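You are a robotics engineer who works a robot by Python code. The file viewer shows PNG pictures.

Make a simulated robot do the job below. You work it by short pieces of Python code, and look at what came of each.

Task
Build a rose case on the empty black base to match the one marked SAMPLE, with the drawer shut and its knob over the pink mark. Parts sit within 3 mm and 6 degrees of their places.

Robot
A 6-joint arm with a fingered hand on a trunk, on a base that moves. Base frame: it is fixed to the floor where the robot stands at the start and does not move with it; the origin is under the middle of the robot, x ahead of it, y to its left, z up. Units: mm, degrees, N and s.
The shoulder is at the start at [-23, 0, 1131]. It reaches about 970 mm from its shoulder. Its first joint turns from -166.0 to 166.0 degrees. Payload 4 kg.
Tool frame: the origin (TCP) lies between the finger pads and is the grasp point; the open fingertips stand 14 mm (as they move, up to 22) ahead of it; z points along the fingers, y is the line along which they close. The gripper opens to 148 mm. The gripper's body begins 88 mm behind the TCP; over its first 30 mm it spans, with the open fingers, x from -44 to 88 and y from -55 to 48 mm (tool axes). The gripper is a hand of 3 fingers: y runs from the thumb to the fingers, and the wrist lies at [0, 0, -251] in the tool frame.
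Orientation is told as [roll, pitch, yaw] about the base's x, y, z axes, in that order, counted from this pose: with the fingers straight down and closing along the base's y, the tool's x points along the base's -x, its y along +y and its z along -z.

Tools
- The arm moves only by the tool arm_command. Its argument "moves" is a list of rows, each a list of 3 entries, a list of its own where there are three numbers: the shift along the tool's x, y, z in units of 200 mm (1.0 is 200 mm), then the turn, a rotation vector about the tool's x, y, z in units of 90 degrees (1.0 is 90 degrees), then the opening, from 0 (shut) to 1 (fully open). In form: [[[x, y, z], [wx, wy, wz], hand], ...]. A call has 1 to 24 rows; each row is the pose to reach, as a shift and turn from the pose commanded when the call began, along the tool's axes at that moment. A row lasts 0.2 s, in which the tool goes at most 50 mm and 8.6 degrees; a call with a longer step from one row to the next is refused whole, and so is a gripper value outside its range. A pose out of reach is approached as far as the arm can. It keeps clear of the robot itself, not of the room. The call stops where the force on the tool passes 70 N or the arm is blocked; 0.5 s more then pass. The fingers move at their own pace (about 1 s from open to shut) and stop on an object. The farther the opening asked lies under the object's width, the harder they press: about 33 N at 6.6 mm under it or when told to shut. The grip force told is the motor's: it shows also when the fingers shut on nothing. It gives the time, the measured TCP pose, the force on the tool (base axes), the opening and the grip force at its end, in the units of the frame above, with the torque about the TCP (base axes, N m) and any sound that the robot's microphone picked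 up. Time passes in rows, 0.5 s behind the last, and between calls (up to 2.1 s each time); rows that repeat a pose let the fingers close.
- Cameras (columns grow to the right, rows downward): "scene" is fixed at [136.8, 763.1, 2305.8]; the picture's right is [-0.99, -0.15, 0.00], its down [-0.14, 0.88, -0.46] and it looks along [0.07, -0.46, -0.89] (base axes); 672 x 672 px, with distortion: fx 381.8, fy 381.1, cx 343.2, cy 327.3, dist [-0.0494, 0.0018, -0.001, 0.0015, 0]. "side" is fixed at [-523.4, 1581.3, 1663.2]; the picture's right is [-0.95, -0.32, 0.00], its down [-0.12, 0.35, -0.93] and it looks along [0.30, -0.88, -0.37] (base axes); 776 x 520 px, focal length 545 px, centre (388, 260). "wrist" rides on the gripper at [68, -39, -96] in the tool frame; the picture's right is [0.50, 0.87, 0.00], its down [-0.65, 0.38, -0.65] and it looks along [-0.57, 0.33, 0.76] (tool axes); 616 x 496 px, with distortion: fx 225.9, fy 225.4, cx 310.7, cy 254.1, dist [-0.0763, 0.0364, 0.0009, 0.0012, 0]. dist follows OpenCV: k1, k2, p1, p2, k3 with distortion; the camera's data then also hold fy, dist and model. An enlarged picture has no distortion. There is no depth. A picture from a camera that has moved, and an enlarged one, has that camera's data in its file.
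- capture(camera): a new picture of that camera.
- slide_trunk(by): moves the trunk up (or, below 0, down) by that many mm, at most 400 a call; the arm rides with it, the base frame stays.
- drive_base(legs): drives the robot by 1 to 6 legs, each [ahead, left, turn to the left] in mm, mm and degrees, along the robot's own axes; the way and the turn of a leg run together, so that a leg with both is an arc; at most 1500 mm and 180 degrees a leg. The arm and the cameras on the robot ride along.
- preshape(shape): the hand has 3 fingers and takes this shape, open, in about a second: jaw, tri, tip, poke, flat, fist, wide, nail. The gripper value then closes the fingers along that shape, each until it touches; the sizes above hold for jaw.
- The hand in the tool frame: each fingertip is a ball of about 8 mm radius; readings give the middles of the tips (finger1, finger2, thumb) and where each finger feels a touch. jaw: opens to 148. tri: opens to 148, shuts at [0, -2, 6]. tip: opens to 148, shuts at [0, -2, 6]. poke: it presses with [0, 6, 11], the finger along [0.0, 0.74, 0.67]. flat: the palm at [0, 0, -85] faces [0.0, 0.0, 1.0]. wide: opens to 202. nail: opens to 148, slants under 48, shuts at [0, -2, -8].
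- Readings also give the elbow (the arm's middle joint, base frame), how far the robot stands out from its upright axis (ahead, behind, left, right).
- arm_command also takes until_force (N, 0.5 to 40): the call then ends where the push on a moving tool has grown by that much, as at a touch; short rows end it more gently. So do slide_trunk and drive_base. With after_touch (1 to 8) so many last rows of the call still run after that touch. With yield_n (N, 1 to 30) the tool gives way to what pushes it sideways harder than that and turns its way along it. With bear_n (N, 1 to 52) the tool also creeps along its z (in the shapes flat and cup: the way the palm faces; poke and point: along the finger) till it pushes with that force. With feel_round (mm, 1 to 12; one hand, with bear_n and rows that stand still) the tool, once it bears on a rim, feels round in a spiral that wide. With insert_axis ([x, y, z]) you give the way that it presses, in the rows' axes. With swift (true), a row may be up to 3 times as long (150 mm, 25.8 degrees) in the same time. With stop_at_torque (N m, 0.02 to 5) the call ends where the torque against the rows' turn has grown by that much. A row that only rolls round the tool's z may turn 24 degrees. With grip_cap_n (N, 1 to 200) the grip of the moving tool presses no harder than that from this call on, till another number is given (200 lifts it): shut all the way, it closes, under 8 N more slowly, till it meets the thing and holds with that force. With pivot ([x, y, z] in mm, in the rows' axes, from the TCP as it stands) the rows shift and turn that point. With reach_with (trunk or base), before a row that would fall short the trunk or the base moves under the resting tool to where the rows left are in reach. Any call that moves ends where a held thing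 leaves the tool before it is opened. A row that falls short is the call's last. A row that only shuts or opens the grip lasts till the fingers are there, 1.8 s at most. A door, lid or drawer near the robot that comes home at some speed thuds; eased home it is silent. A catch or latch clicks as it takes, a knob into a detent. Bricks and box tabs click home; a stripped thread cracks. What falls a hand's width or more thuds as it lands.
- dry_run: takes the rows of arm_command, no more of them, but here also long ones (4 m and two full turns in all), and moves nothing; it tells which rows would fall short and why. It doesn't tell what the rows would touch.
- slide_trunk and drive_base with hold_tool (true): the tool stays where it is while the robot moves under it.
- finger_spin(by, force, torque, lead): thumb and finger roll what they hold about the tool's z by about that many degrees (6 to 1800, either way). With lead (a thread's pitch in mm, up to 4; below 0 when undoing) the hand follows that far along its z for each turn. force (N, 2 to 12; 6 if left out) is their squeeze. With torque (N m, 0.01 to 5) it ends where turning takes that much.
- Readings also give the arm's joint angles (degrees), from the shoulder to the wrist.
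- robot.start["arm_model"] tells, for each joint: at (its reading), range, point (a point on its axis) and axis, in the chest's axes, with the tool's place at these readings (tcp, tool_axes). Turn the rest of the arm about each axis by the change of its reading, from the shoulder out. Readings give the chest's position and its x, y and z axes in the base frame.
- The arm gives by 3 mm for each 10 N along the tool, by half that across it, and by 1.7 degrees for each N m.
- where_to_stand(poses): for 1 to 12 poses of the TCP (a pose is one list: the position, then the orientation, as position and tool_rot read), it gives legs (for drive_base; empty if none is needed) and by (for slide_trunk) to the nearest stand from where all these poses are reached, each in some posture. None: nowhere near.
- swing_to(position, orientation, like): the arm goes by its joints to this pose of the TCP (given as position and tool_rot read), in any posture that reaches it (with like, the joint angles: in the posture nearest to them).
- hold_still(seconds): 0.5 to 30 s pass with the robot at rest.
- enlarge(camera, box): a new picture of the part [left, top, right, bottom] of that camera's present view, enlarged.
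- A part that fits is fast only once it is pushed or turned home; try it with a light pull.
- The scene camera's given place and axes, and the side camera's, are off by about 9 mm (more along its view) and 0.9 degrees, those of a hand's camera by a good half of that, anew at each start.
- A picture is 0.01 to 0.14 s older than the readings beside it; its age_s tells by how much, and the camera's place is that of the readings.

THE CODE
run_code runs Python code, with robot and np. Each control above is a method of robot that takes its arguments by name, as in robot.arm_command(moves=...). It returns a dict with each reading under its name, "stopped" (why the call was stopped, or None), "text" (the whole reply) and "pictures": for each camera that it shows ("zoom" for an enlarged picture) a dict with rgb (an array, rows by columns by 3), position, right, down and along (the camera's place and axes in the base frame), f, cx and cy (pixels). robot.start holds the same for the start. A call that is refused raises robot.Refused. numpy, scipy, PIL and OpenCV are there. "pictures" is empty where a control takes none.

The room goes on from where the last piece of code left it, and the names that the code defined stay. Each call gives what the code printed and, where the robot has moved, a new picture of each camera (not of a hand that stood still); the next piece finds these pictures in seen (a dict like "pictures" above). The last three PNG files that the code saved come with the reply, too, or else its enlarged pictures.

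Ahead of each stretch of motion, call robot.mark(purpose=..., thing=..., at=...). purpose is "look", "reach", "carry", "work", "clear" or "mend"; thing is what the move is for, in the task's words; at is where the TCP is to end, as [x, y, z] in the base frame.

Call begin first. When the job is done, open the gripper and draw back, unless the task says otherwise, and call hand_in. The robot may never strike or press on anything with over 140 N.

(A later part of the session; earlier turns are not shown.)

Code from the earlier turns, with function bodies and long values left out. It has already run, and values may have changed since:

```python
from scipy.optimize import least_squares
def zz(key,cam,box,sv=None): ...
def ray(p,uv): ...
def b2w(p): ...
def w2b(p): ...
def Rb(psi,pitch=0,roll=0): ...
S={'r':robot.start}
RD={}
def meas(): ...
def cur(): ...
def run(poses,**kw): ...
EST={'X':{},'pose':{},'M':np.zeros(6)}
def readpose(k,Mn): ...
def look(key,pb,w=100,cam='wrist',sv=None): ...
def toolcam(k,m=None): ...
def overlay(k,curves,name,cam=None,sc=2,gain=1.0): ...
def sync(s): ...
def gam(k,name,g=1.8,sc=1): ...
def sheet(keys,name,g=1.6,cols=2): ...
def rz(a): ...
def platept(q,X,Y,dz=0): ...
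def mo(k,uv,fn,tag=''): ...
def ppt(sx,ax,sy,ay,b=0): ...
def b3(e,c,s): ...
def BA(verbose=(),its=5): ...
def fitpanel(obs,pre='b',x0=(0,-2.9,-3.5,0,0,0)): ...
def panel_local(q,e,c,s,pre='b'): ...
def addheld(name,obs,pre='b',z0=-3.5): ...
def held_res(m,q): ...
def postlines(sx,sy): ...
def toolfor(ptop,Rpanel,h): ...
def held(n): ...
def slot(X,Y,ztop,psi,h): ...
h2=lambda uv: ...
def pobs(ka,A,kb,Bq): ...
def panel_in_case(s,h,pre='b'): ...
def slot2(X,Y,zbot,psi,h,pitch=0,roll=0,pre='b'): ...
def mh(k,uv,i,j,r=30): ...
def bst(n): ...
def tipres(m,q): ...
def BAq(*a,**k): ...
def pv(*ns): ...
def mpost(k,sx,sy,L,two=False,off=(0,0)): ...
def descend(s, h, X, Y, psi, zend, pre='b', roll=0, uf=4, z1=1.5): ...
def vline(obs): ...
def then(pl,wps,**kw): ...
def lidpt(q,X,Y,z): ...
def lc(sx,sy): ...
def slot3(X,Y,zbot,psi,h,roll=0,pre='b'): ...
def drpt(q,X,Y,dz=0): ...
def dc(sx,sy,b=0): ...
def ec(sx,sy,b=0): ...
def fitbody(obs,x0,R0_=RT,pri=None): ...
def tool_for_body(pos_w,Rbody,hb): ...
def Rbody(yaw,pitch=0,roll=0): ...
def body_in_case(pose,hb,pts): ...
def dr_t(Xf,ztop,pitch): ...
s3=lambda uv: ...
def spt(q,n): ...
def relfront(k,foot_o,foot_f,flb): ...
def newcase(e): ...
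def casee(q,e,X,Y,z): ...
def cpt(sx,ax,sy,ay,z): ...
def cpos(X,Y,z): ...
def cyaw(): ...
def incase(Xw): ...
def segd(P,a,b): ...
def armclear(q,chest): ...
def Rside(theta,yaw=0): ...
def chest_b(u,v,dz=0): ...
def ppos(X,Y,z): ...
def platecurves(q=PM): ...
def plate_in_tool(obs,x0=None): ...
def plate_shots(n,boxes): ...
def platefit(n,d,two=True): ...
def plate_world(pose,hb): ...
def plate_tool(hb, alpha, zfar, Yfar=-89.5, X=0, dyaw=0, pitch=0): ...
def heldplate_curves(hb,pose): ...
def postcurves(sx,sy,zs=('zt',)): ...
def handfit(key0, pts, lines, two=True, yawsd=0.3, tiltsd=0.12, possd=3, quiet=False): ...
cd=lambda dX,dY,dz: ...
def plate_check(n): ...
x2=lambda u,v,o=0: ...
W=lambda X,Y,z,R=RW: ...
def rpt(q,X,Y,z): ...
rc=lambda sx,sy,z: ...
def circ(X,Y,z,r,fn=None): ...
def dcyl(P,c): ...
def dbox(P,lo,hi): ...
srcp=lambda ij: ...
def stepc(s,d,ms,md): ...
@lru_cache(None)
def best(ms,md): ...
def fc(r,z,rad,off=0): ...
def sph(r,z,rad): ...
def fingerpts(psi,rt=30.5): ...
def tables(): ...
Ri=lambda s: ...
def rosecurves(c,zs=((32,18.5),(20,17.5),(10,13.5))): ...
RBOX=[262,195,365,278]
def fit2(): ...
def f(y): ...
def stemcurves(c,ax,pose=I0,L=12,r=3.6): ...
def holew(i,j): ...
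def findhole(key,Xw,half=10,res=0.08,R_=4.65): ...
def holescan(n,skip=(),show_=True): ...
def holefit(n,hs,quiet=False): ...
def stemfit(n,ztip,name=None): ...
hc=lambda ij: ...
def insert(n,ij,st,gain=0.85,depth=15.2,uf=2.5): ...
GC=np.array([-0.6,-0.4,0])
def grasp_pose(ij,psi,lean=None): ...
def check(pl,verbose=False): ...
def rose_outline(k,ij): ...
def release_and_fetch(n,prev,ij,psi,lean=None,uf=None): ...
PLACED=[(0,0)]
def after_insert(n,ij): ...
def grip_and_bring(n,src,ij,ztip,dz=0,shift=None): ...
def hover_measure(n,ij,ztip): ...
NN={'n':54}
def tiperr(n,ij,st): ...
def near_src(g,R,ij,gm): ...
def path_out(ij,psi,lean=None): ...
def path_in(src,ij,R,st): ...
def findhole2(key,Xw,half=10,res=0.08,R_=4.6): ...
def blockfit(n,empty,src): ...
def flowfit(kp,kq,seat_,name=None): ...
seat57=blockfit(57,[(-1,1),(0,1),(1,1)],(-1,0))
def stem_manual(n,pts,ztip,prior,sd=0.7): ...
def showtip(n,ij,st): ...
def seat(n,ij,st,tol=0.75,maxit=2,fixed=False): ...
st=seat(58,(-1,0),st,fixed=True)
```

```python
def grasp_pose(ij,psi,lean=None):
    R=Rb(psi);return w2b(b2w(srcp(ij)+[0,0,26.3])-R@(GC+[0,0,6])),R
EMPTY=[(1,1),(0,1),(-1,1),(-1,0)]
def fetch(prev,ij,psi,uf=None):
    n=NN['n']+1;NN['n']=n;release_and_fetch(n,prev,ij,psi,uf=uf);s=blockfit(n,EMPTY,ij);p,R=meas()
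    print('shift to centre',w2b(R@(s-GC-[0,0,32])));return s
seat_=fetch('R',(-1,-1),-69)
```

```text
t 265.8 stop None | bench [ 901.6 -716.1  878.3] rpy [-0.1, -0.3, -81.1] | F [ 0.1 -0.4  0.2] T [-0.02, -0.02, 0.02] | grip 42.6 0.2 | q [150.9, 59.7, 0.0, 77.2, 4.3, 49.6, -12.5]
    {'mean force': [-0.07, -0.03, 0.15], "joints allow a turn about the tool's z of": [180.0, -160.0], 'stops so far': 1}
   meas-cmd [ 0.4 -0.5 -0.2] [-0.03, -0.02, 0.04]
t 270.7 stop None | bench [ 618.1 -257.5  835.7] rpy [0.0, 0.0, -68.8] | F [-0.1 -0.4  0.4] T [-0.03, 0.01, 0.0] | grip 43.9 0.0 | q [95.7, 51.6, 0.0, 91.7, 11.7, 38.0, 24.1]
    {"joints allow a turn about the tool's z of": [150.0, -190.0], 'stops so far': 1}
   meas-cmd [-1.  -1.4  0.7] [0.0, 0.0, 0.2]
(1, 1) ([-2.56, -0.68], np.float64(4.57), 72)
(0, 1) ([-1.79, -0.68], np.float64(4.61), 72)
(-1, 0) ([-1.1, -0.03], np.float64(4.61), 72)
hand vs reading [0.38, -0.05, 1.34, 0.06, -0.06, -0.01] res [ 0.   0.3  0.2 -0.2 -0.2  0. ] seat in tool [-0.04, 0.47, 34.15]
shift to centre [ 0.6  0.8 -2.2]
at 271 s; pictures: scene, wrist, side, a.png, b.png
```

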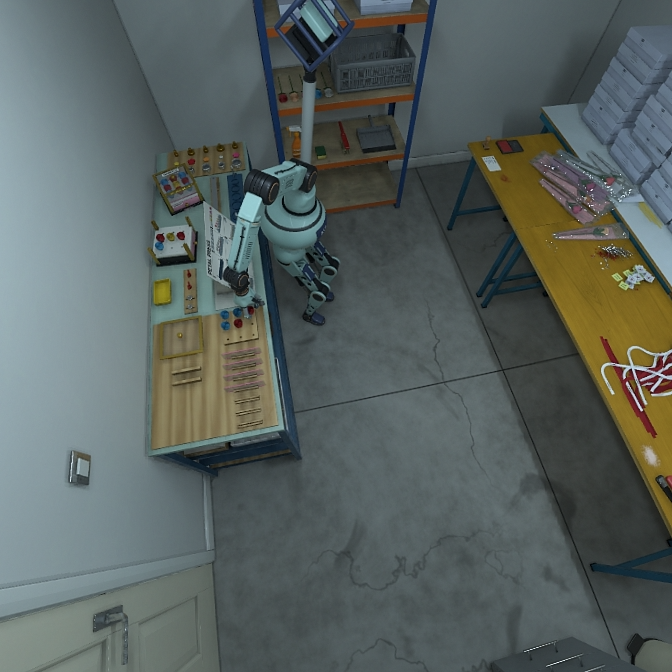

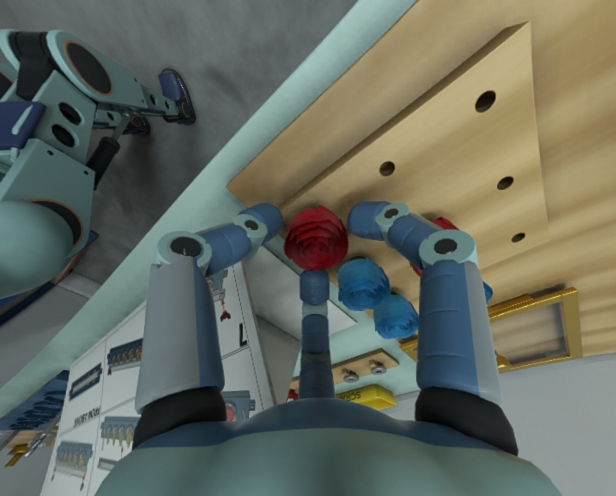

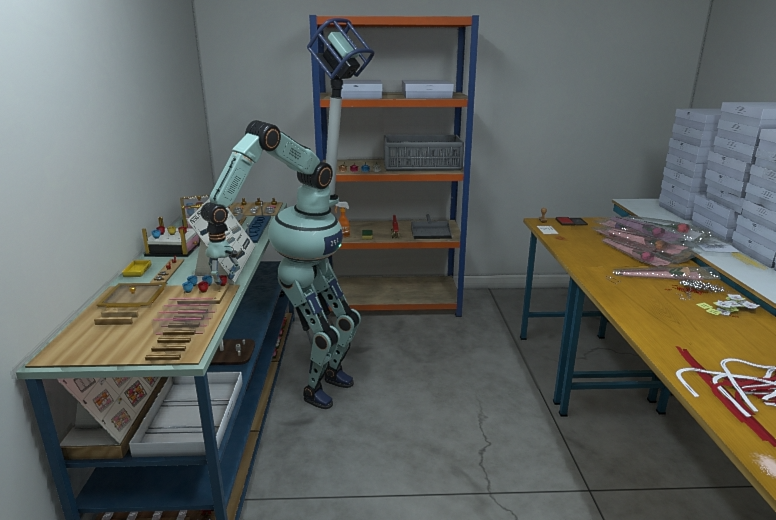

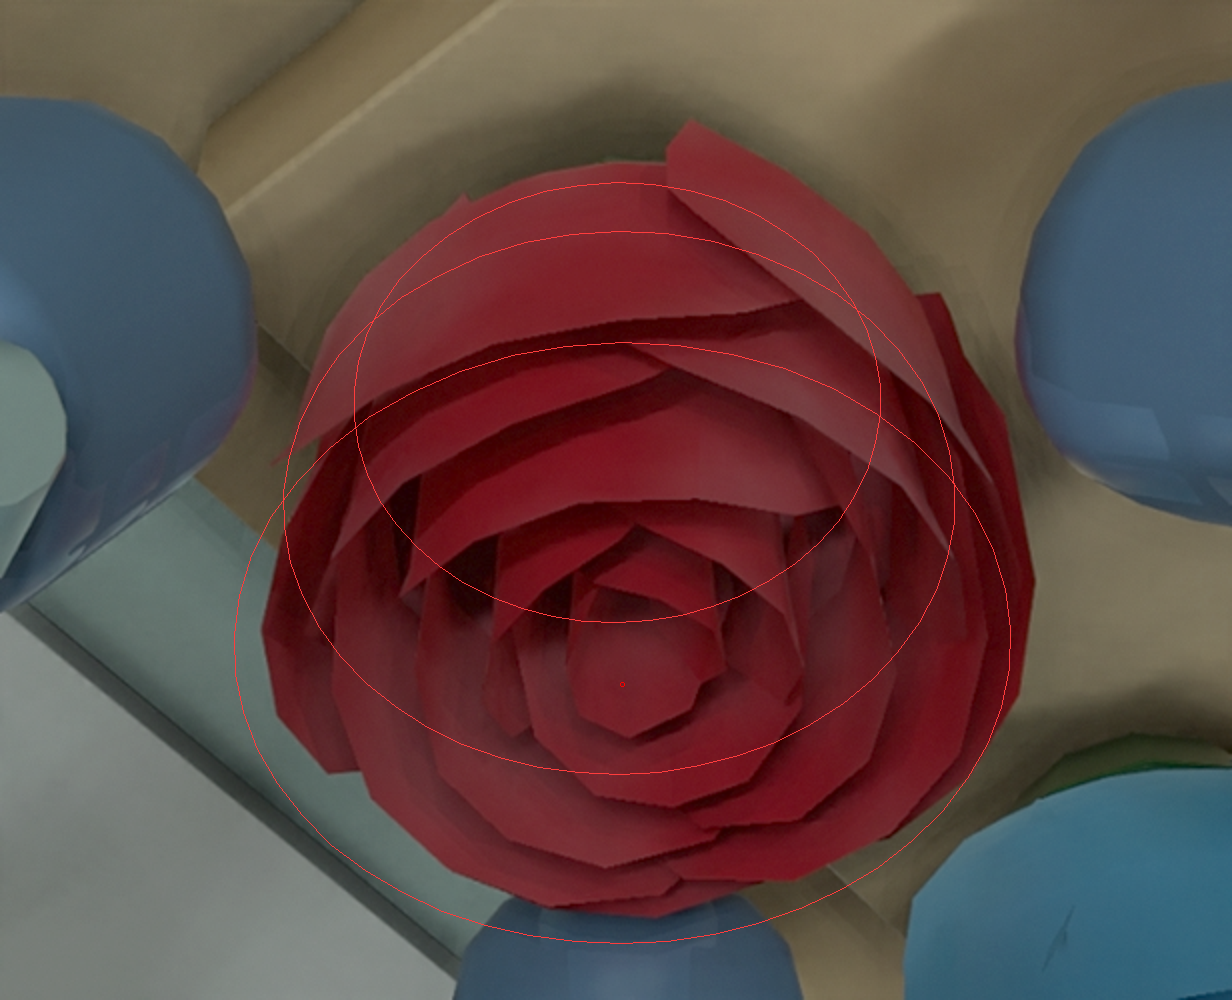

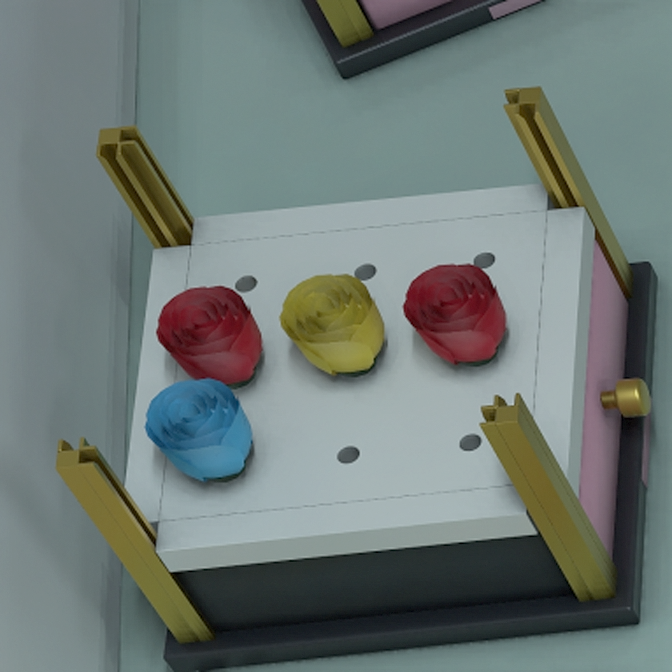

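```python
st=grip_and_bring(62,(-1,-1),(0,1),44.5,shift=(0.5,0.7,-2))
print(st)
```

```text
t 271.4 stop None | bench [ 618.9 -256.5  834.9] rpy [0.0, 0.0, -68.8] | F [ 1.4  0.3 -0.1] T [0.01, 0.02, -0.01] | grip 43.9 0.0 | q [95.7, 52.0, 0.0, 91.3, 11.7, 38.0, 24.1]
    {"joints allow a turn about the tool's z of": [150.0, -190.0], 'stops so far': 1}
   meas-cmd [-0.7 -1.1  1.9] [0.0, 0.0, 0.2]
t 272.5 stop None | bench [ 618.6 -256.5  834.6] rpy [0.0, 0.0, -68.8] | F [-0.3  0.  -0.1] T [-0.01, -0.02, -0.02] | grip 31.4 6.9 | q [95.7, 52.0, 0.0, 91.4, 11.7, 38.0, 24.0]
    {'mean force': [-0.43, -0.36, 0.11], 'touch': [[15.9, 9.5, 4.6], [-15.3, 10.2, 4.8], [-0.5, -16.7, 6.1]], "joints allow a turn about the tool's z of": [150.0, -190.0], 'stops so far': 1}
   meas-cmd [-0.9 -1.2  1.6] [0.0, 0.0, 0.2]
23 rows; min clearance {'fore': 97, 'elb': 162, 'up': 206, 'hand': 23, 'cam': 48, 'fing': 17} reach 691
t 277.3 stop None | bench [ 955.2 -669.4  900.2] rpy [0.0, 0.0, -68.8] | F [ 0.4  0.8 -1. ] T [0.03, -0.0, 0.03] | grip 31.8 9.8 | q [147.1, 66.4, 0.0, 58.5, 4.5, 61.2, -20.4]
    {'touch': [[16.1, 8.9, 5.0], [-15.6, 10.2, 5.0], [0.2, -15.6, 6.0]], "joints allow a turn about the tool's z of": [190.0, -150.0], 'stops so far': 1}
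   meas-cmd [-0.7  1.5  1.2] [0.0, 0.0, 0.2]
stem tip in tool [-0.95, 0.61] n 37 med 0.11
target hole ([-0.38, 0.4], np.float64(4.63), 30)
holes [(-1, 1), (1, -1)] hand vs reading [0.64, -0.54, -0.32, 0.02, 0.01, 0.02] sd [0.11, 0.14, 0.33] res [-0.   0.1  0.1 -0.1]
tip - hole [1.3 0.5 4.7] | hand - cmd [0.3 0.5 0.7]
[-1.   0.6 44.5]
at 277 s; pictures: scene, wrist, side, a.png
```

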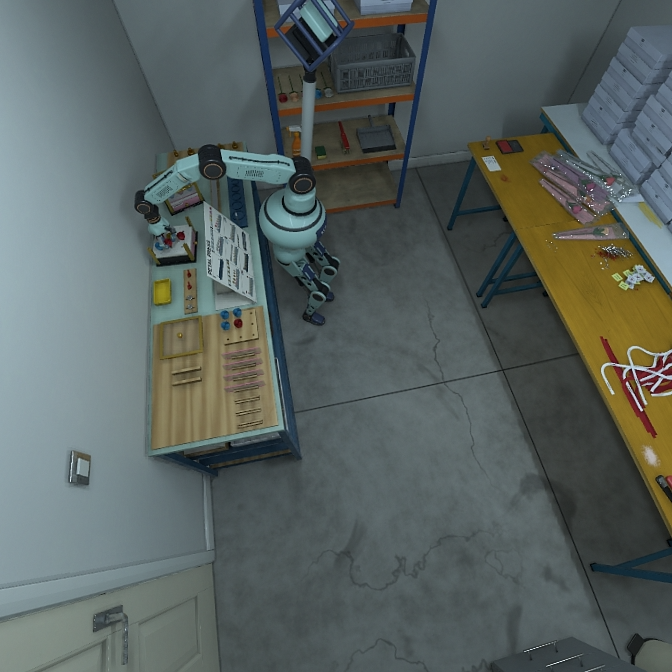

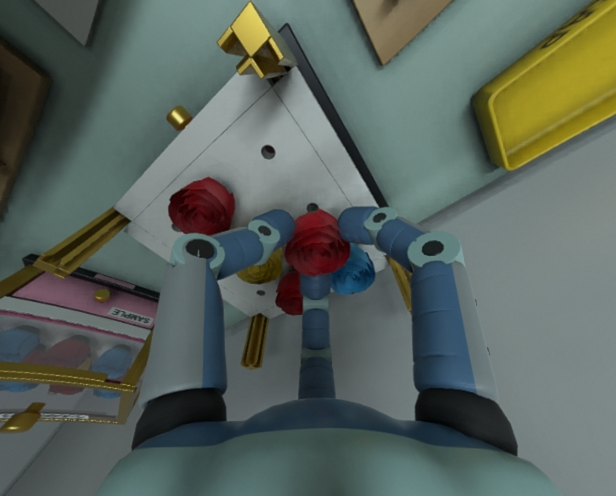

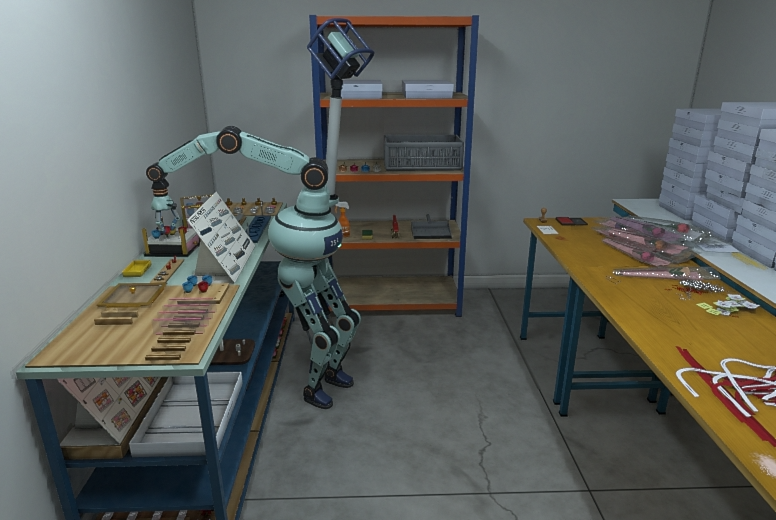

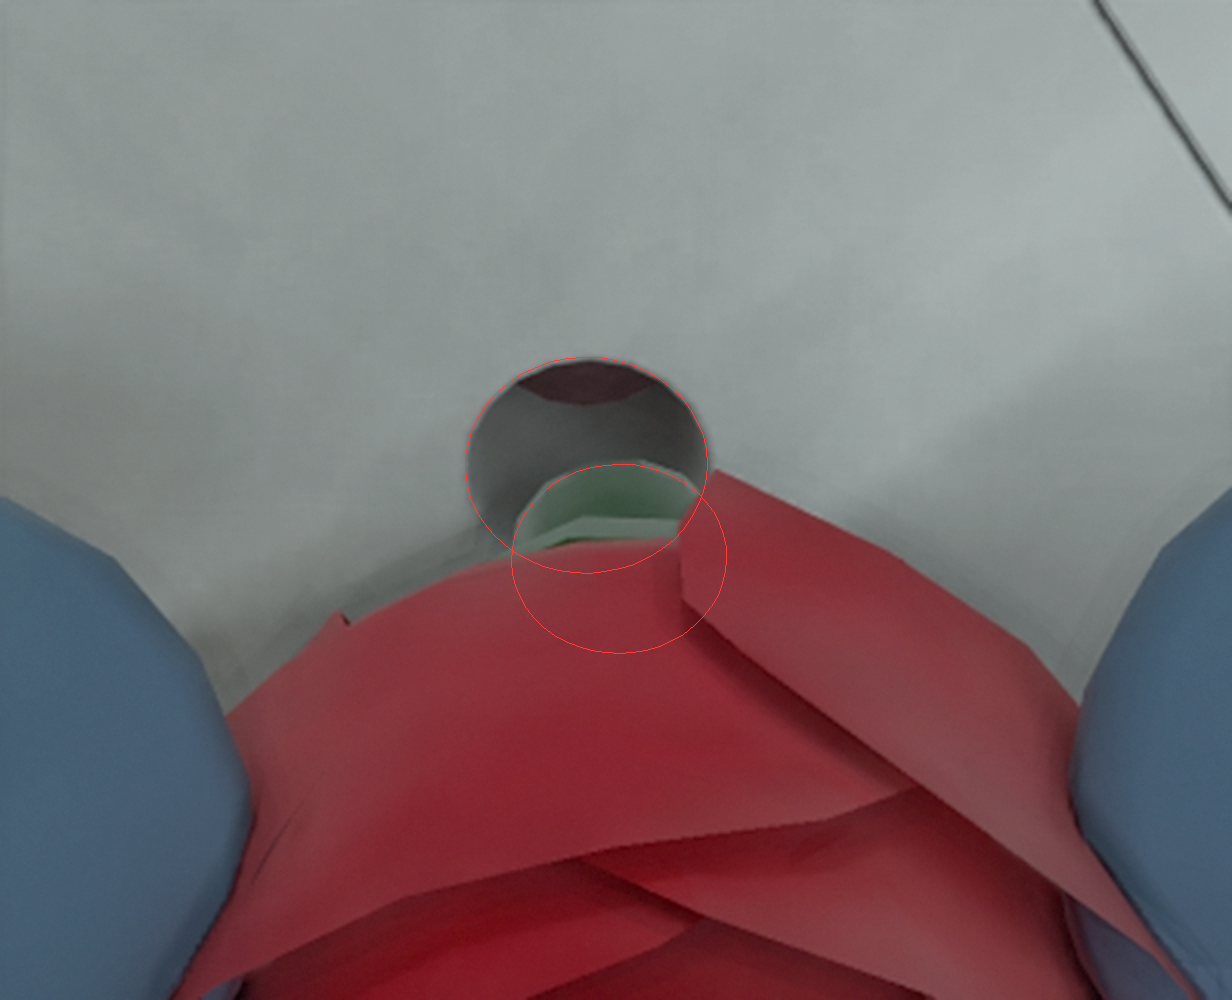

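```python
seat(62,(0,1),st)
print(PLACED,NN)
```

```text
t 278.2 stop None | bench [ 955.4 -670.7  895.8] rpy [0.0, 0.0, -68.8] | F [ 0.4 -0.5  0.1] T [-0.01, -0.02, -0.02] | grip 31.8 10.6 | q [147.2, 66.5, 0.0, 58.9, 4.5, 60.7, -20.5]
    {'touch': [[16.5, 8.4, 4.5], [-15.1, 10.2, 5.0], [0.5, -16.3, 6.9]], "joints allow a turn about the tool's z of": [190.0, -150.0], 'stops so far': 1}
   meas-cmd [ 0.5  0.1 -1. ] [-0.02, 0.0, 0.03]
stem tip in tool [-0.1, 0.78] n 35 med 0.31
target hole ([-2.96, 1.74], np.float64(4.27), 9)
holes [(-1, 1), (1, -1)] hand vs reading [0.11, -0.92, 0.67, -0.03, -0.02, 0.01] sd [0.1, 0.14, 0.32] res [-0.  -0.1 -0.   0.2]
tip - hole [0.1 0.4 1.5] | hand - cmd [ 0.1 -0.5 -0.3]
  now [0.1 0.4 1.5]
t 280.2 stop stopped in row 6: the force on the tool changed by as much as was asked; the commanded pose now lies on the row's line, as far along as the tool got | bench [ 955.3 -671.7  881.6] rpy [0.1, 0.0, -68.8] | F [-0.6  0.   2. ] T [-0.01, -0.02, 0.0] | grip 31.8 10.2 | q [147.1, 67.8, 0.0, 59.1, 4.6, 59.3, -20.6]
    {'touch': [[16.1, 8.7, 4.9], [-15.1, 9.3, 5.0], [0.0, -17.3, 5.8]], "joints allow a turn about the tool's z of": [190.0, -150.0], 'stops so far': 1, 'stopped in row 6': "the force on the tool changed by as much as was asked; the commanded pose now lies on the row's line, as far along as the tool got"}
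sank 12.7
a.png ['w64_r', 'd_r64'] tile 776 520
[(0, 0), (1, 0), (1, 1), (-1, 0), (0, 1)] {'n': 64}
at 280 s; pictures: scene, wrist, side, a.png
```

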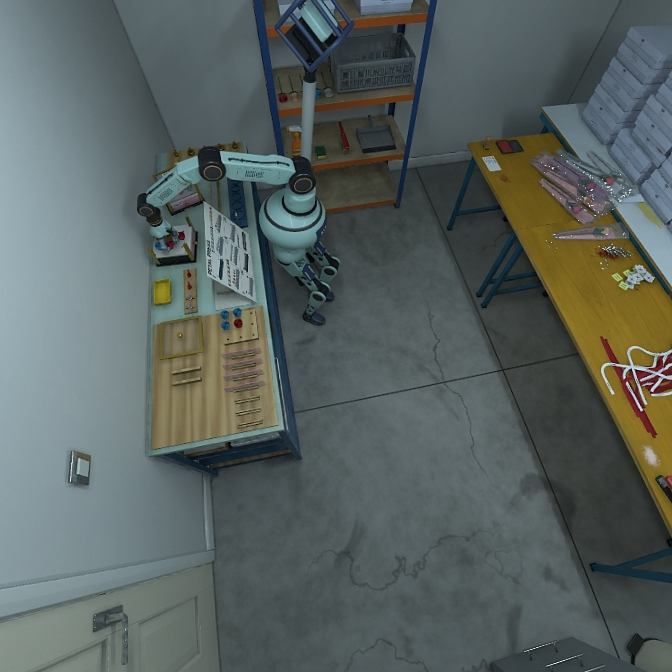

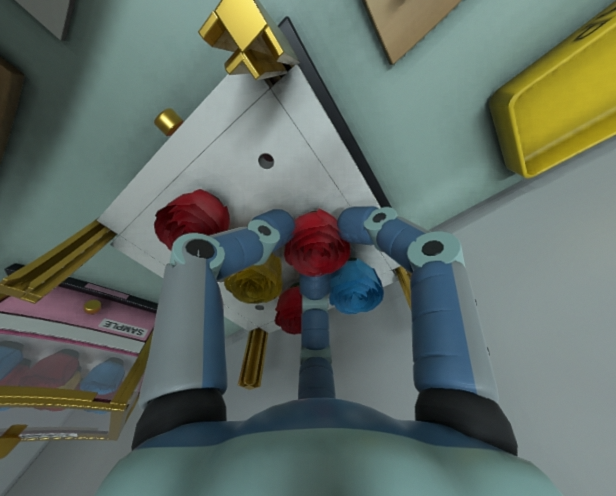

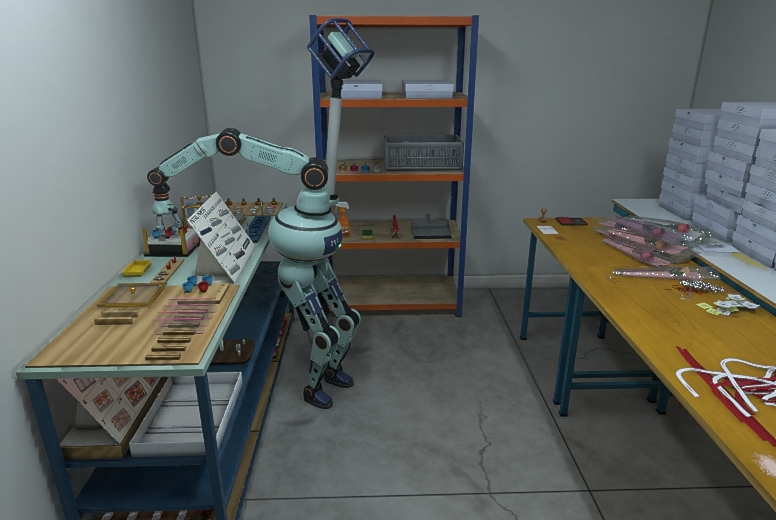

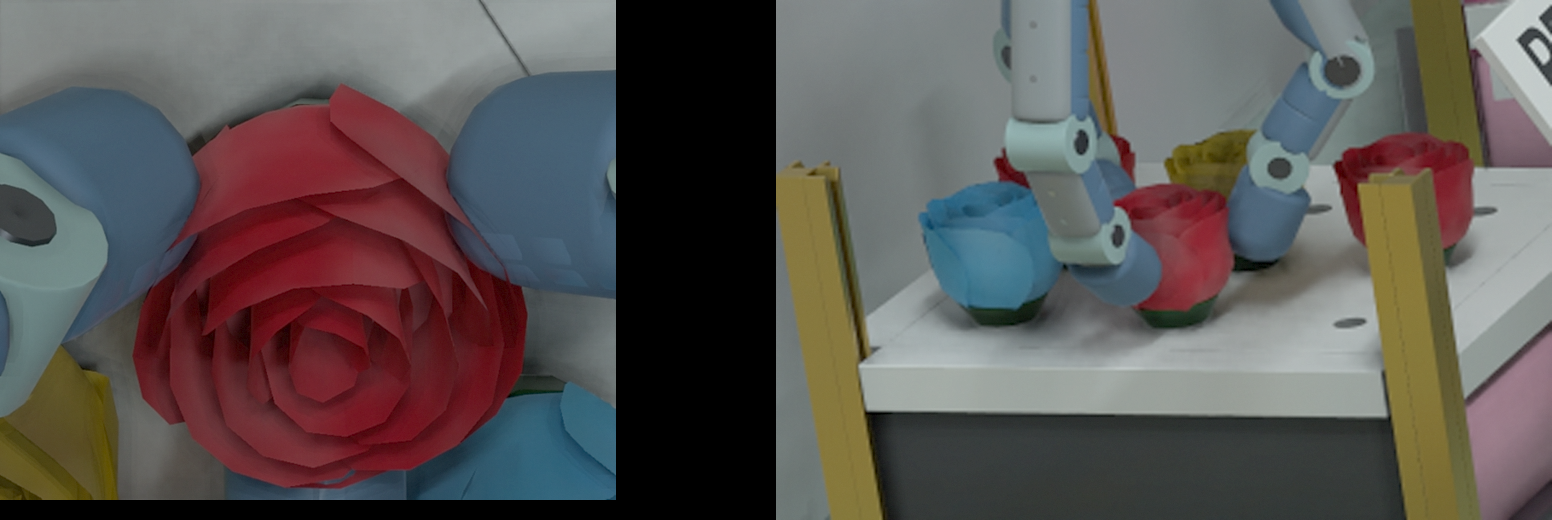

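```python
EMPTY.append((-1,-1))
seat_=fetch('R',(0,-1),-105)
print(seat_,NN)
```

```text
t 281.6 stop None | bench [ 955.4 -671.7  881.3] rpy [0.0, 0.0, -68.8] | F [-0.1  0.5 -0.3] T [-0.02, 0.01, -0.02] | grip 41.8 0.1 | q [147.1, 67.8, 0.0, 59.0, 4.6, 59.3, -20.6]
    {'mean force': [-0.07, 0.37, 0.45], "joints allow a turn about the tool's z of": [190.0, -150.0], 'stops so far': 1}
   meas-cmd [ 0.6 -0.1  0. ] [-0.01, 0.04, 0.04]
t 286.1 stop None | bench [ 676.  -257.1  835.2] rpy [-0.1, 0.1, -105.2] | F [ 0.6 -0.4  0.7] T [-0.02, 0.05, 0.0] | grip 45.2 0.1 | q [100.2, 56.4, 0.0, 82.3, 10.6, 43.1, 57.4]
    {"joints allow a turn about the tool's z of": [110.0, -230.0], 'stops so far': 1}
   meas-cmd [ 0.5 -0.6  0.2] [0.12, 0.07, -0.2]
(-1, 0) ([-0.64, -0.44], np.float64(4.67), 72)
(-1, -1) ([-0.51, -0.12], np.float64(4.64), 71)
hand vs reading [0.71, 0.47, 0.63, -0.01, 0.01, -0.07] res [ 0.2 -0.2 -0.3  0.3] seat in tool [-1.08, -1.19, 33.14]
shift to centre [-0.9 -0.3 -1.1]
[-1.1 -1.2 33.1] {'n': 65}
at 286 s; pictures: scene, wrist, side, a.png, b.png
```

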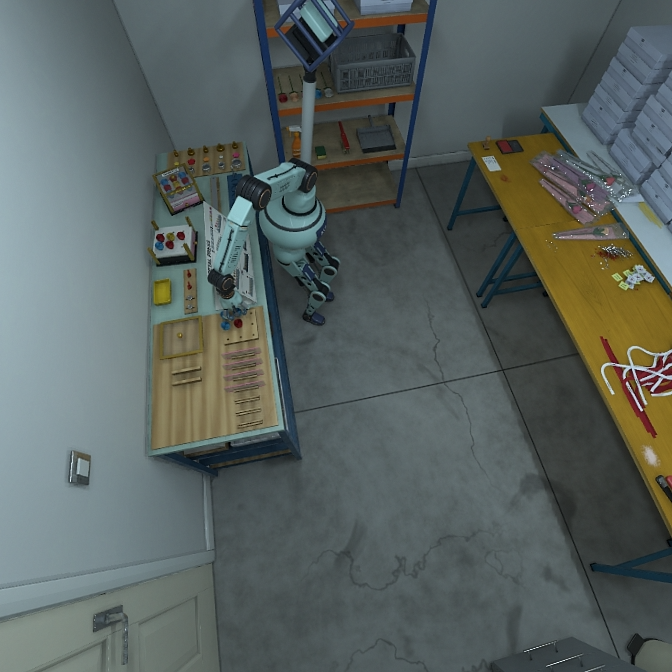

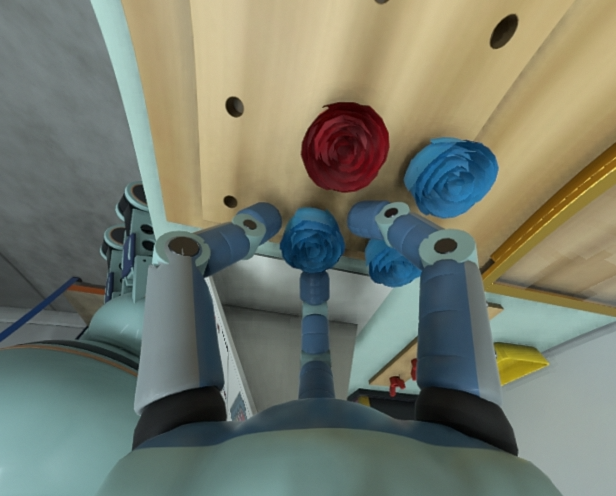

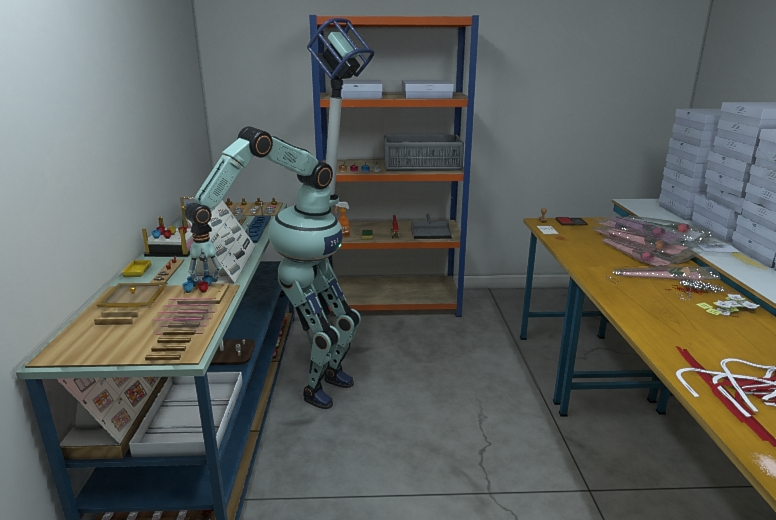

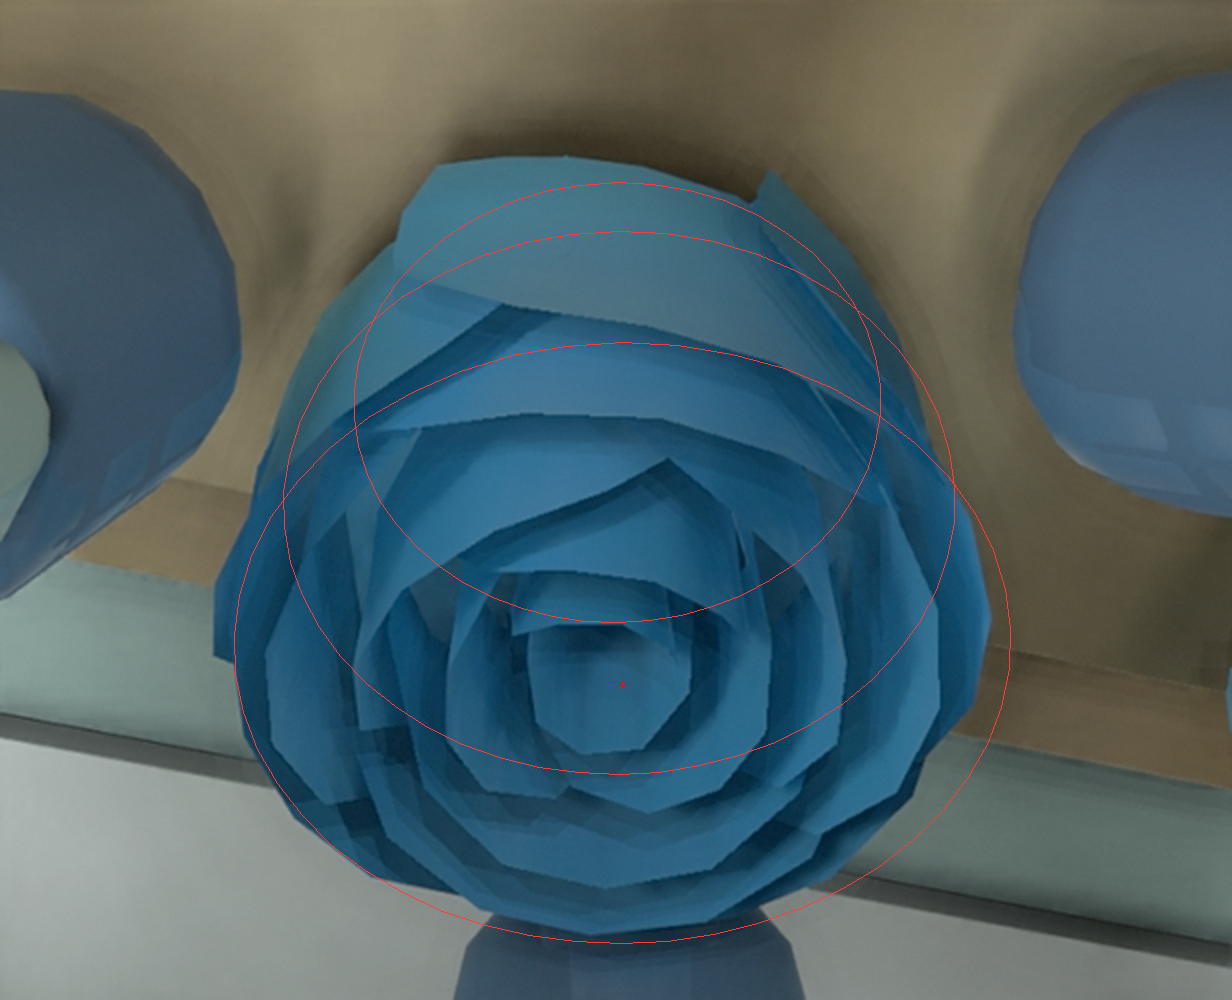

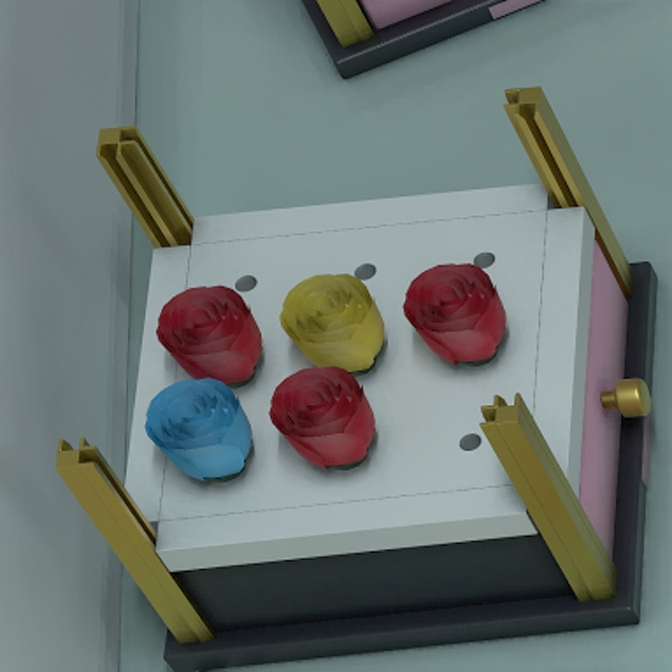

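```python
import inspect
st=grip_and_bring(66,(0,-1),(1,-1),45,shift=(-0.8,-0.3,-1))
NN['n']=66
print(st)
```

```text
t 286.6 stop None | bench [ 675.3 -255.9  834. ] rpy [-0.1, 0.1, -105.2] | F [-0.2  0.2  0.1] T [-0.0, -0.01, 0.02] | grip 45.2 0.1 | q [100.1, 56.4, 0.0, 82.4, 10.6, 43.0, 57.4]
    {"joints allow a turn about the tool's z of": [110.0, -230.0], 'stops so far': 1}
   meas-cmd [ 0.7  0.8 -0. ] [0.12, 0.07, -0.2]
t 287.7 stop None | bench [ 675.3 -256.   834.1] rpy [-0.1, 0.1, -105.2] | F [ 0.6  0.6 -0.2] T [-0.02, 0.03, 0.0] | grip 31.3 10.5 | q [100.1, 56.4, 0.0, 82.4, 10.7, 43.0, 57.4]
    {'mean force': [-0.31, -0.18, 0.18], 'touch': [[14.7, 9.5, 6.2], [-16.2, 8.8, 6.3], [0.4, -17.2, 5.4]], "joints allow a turn about the tool's z of": [110.0, -230.0], 'stops so far': 1}
   meas-cmd [0.6 0.8 0.1] [0.12, 0.07, -0.2]
24 rows; min clearance {'fore': 57, 'elb': 114, 'up': 131, 'hand': 5, 'cam': 101, 'fing': 9} reach 710
t 292.9 stop None | bench [ 998.  -775.5  897.2] rpy [-0.1, 0.1, -105.2] | F [0.6 0.5 0.3] T [0.02, -0.02, -0.01] | grip 31.4 9.8 | q [155.7, 78.9, 0.0, 33.9, 3.2, 73.9, 8.7]
    {'touch': [[14.9, 8.9, 5.0], [-14.2, 9.2, 4.5], [0.3, -16.1, 5.4]], "joints allow a turn about the tool's z of": [160.0, -180.0], 'stops so far': 1}
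   meas-cmd [-0.7 -1.1 -2.3] [0.12, 0.07, -0.2]
stem tip in tool [-1.21, 0.71] n 31 med 0.09
target hole None
holes [(-1, -1), (0, -1)] hand vs reading [0.93, 1.11, 0.76, 0.0, 0.03, -0.03] sd [0.15, 0.26, 0.36] res [-0.3 -0.1  0.4  0.1]
tip - hole [ 1.2 -0.6  2.8] | hand - cmd [ 0.5  0.3 -1.2]
[-1.2  0.7 45. ]
at 293 s; pictures: scene, wrist, side, a.png
```

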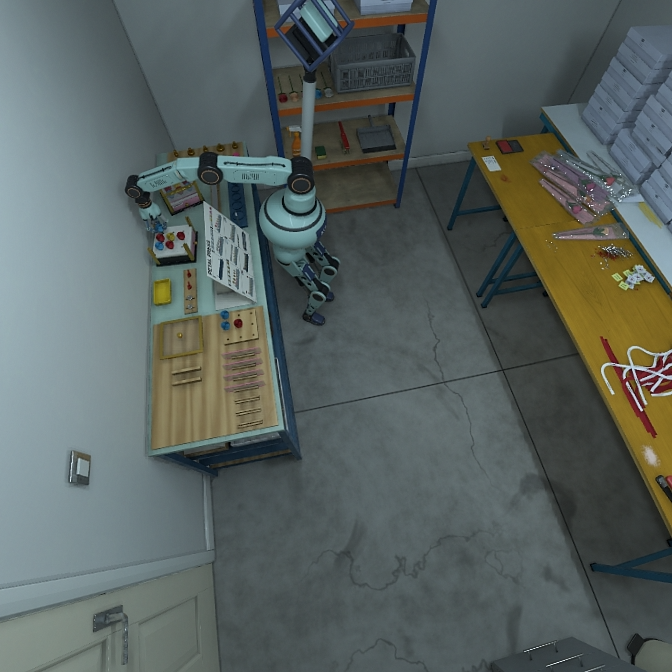

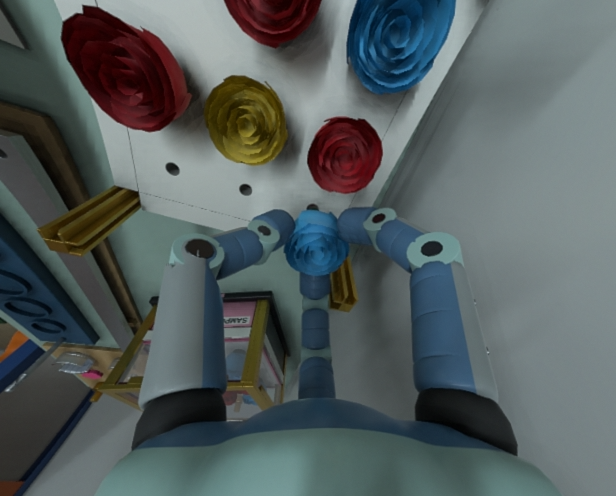

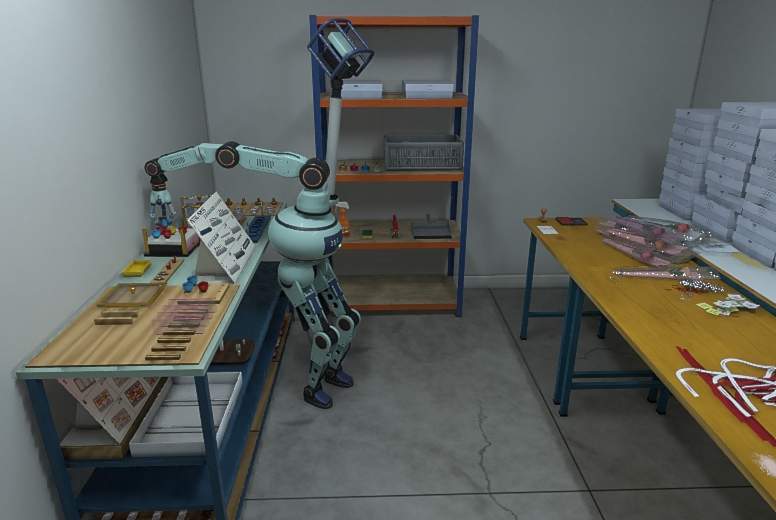

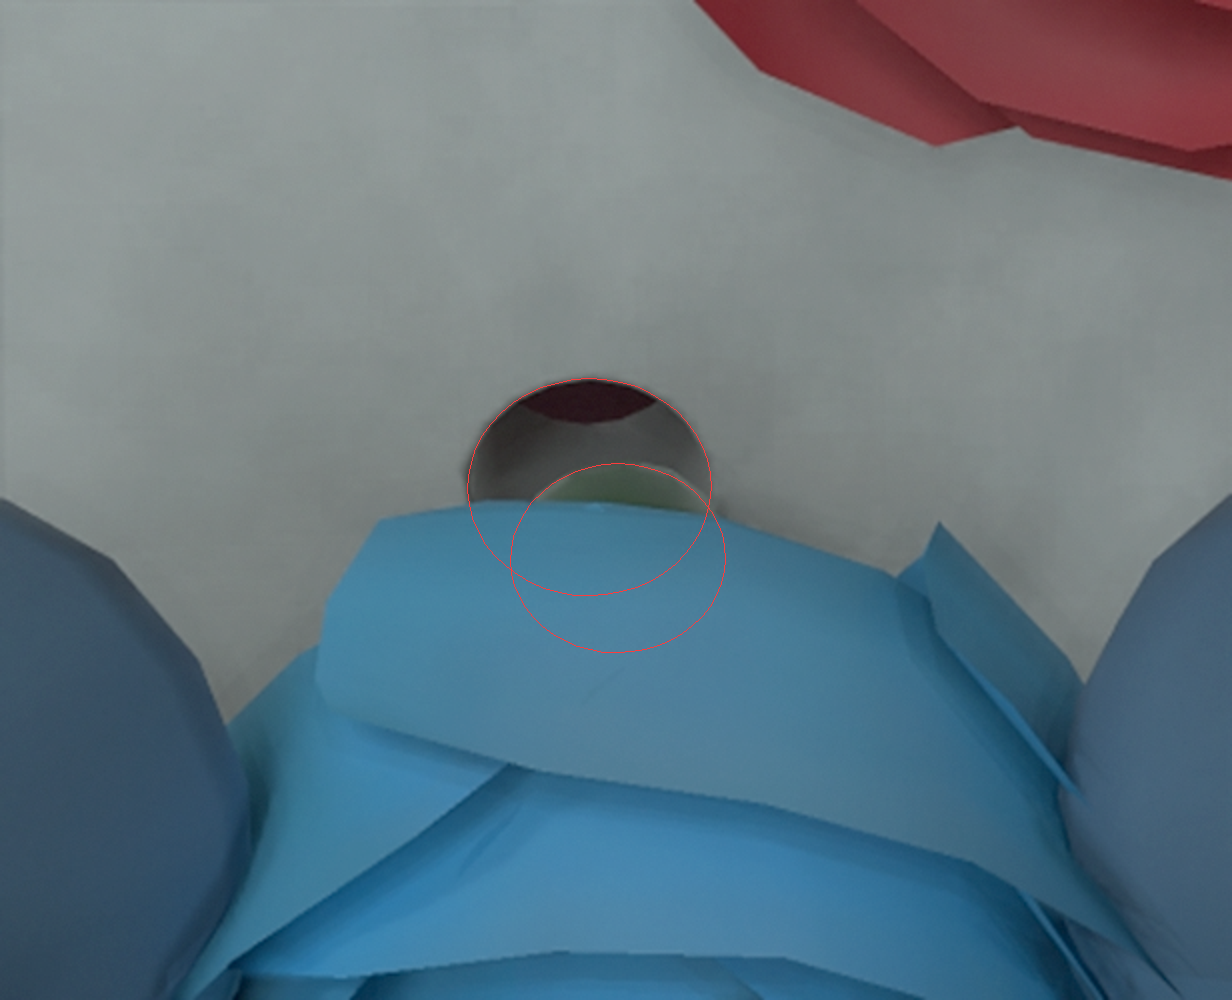

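```python
seat(66,(1,-1),st,fixed=True)
print(PLACED,NN)
```

```text
t 293.5 stop None | bench [ 998.1 -775.6  897.1] rpy [-0.1, 0.1, -105.2] | F [ 0.   0.  -0.5] T [0.02, -0.01, -0.02] | grip 31.4 10.0 | q [155.7, 78.9, 0.0, 34.0, 3.2, 73.9, 8.7]
    {'touch': [[15.3, 9.3, 5.2], [-14.8, 8.6, 5.0], [-0.1, -15.9, 4.9]], "joints allow a turn about the tool's z of": [160.0, -180.0], 'stops so far': 1}
   meas-cmd [-0.1 -2.  -0.2] [0.03, -0.05, 0.04]
stem tip in tool [-1.25, 0.76] n 31 med 0.07
target hole None
holes [(-1, -1), (0, -1)] hand vs reading [0.86, 1.08, 0.5, 0.0, 0.02, -0.02] sd [0.15, 0.26, 0.36] res [-0.2 -0.   0.3  0.1]
tip - hole [ 1.3 -0.7  2.4] | hand - cmd [ 1.1 -0.6  0.6]
  now [ 1.2 -0.6  2.4]
t 294.1 stop None | bench [ 997.2 -774.7  898.6] rpy [-0.1, 0.1, -105.2] | F [-0.8  0.1  0. ] T [-0.0, -0.03, -0.02] | grip 31.4 10.0 | q [155.7, 78.3, 0.0, 35.2, 3.2, 73.2, 8.6]
    {'touch': [[15.2, 8.7, 4.6], [-15.8, 8.5, 5.5], [-0.2, -16.3, 4.9]], "joints allow a turn about the tool's z of": [160.0, -180.0], 'stops so far': 1}
   meas-cmd [-0.9 -1.1  1.3] [0.02, -0.04, 0.03]
stem tip in tool [-1.21, 0.45] n 31 med 0.11
target hole ([-1.7, 3.32], np.float64(4.7), 5)
holes [(-1, -1), (0, -1)] hand vs reading [1.0, 0.56, 0.02, 0.0, -0.01, -0.03] sd [0.15, 0.26, 0.36] res [ 0.  -0.1  0.   0.1]
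tip - hole [-0.3 -0.2  2.7] | hand - cmd [-0.2 -0.2  0.9]
  now [-0.1 -0.3  2.7]
t 295.3 stop stopped in row 3: the force on the tool changed by as much as was asked; the commanded pose now lies on the row's line, as far along as the tool got | bench [ 995.6 -772.9  896.1] rpy [-0.1, 0.1, -105.2] | F [-0.9 -0.1  0.4] T [-0.03, -0.02, -0.01] | grip 30.9 10.0 | q [155.6, 78.2, 0.0, 35.8, 3.2, 72.7, 8.7]
    {'touch': [[15.7, 7.5, 5.1], [-15.4, 8.9, 5.1], [-0.4, -17.0, 6.1]], "joints allow a turn about the tool's z of": [160.0, -180.0], 'stops so far': 1, 'stopped in row 3': "the force on the tool changed by as much as was asked; the commanded pose now lies on the row's line, as far along as the tool got"}
sank -0.2
a.png ['w69_r', 'd_r69'] tile 776 520
[(0, 0), (1, 0), (1, 1), (-1, 0), (0, 1)] {'n': 69}
at 295 s; pictures: scene, wrist, side, a.png
```

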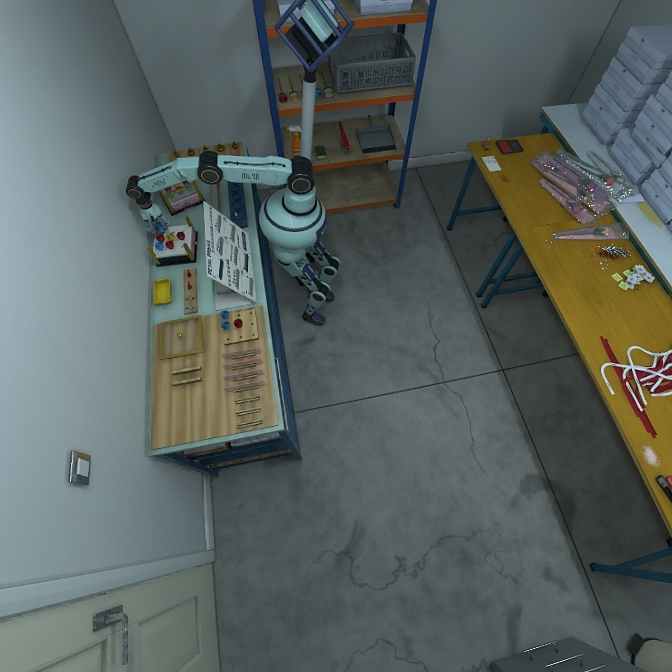

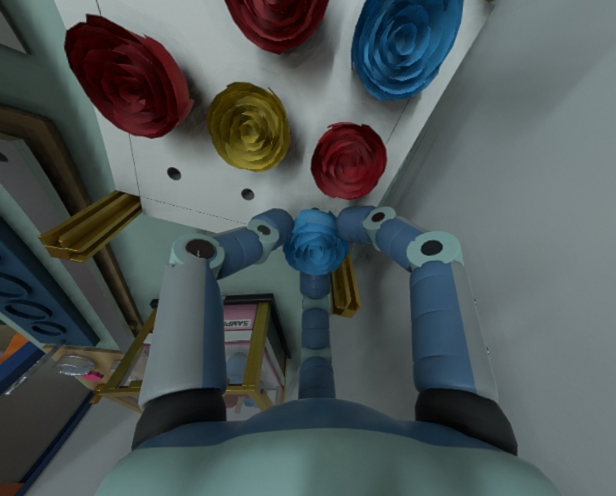

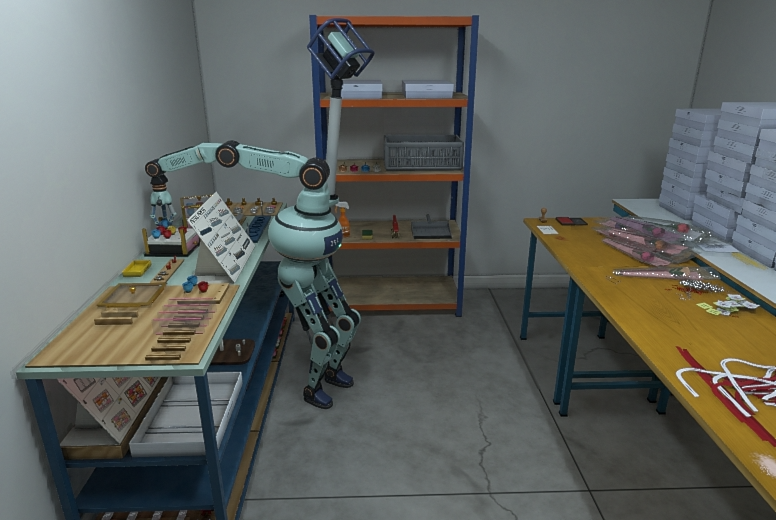

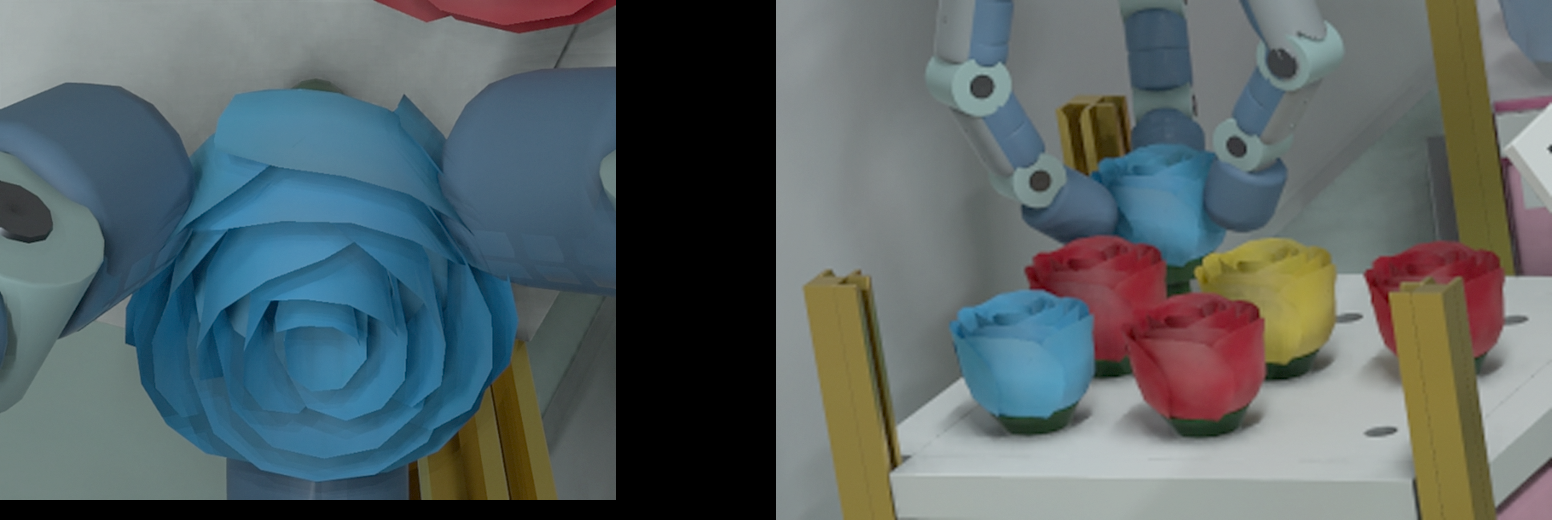

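```python
s2=hover_measure(69,(1,-1),45)
```

```text
stem tip in tool [-0.84, 0.86] n 27 med 0.06
target hole ([-1.08, 5.51], np.float64(4.33), 9)
holes [(-1, -1), (0, -1)] hand vs reading [1.56, 0.5, -0.32, 0.0, -0.02, -0.01] sd [0.15, 0.26, 0.35] res [ 0.1 -0.  -0.1  0. ]
tip - hole [-0.6  1.6  0. ] | hand - cmd None
at 295 s; pictures: a.png
```

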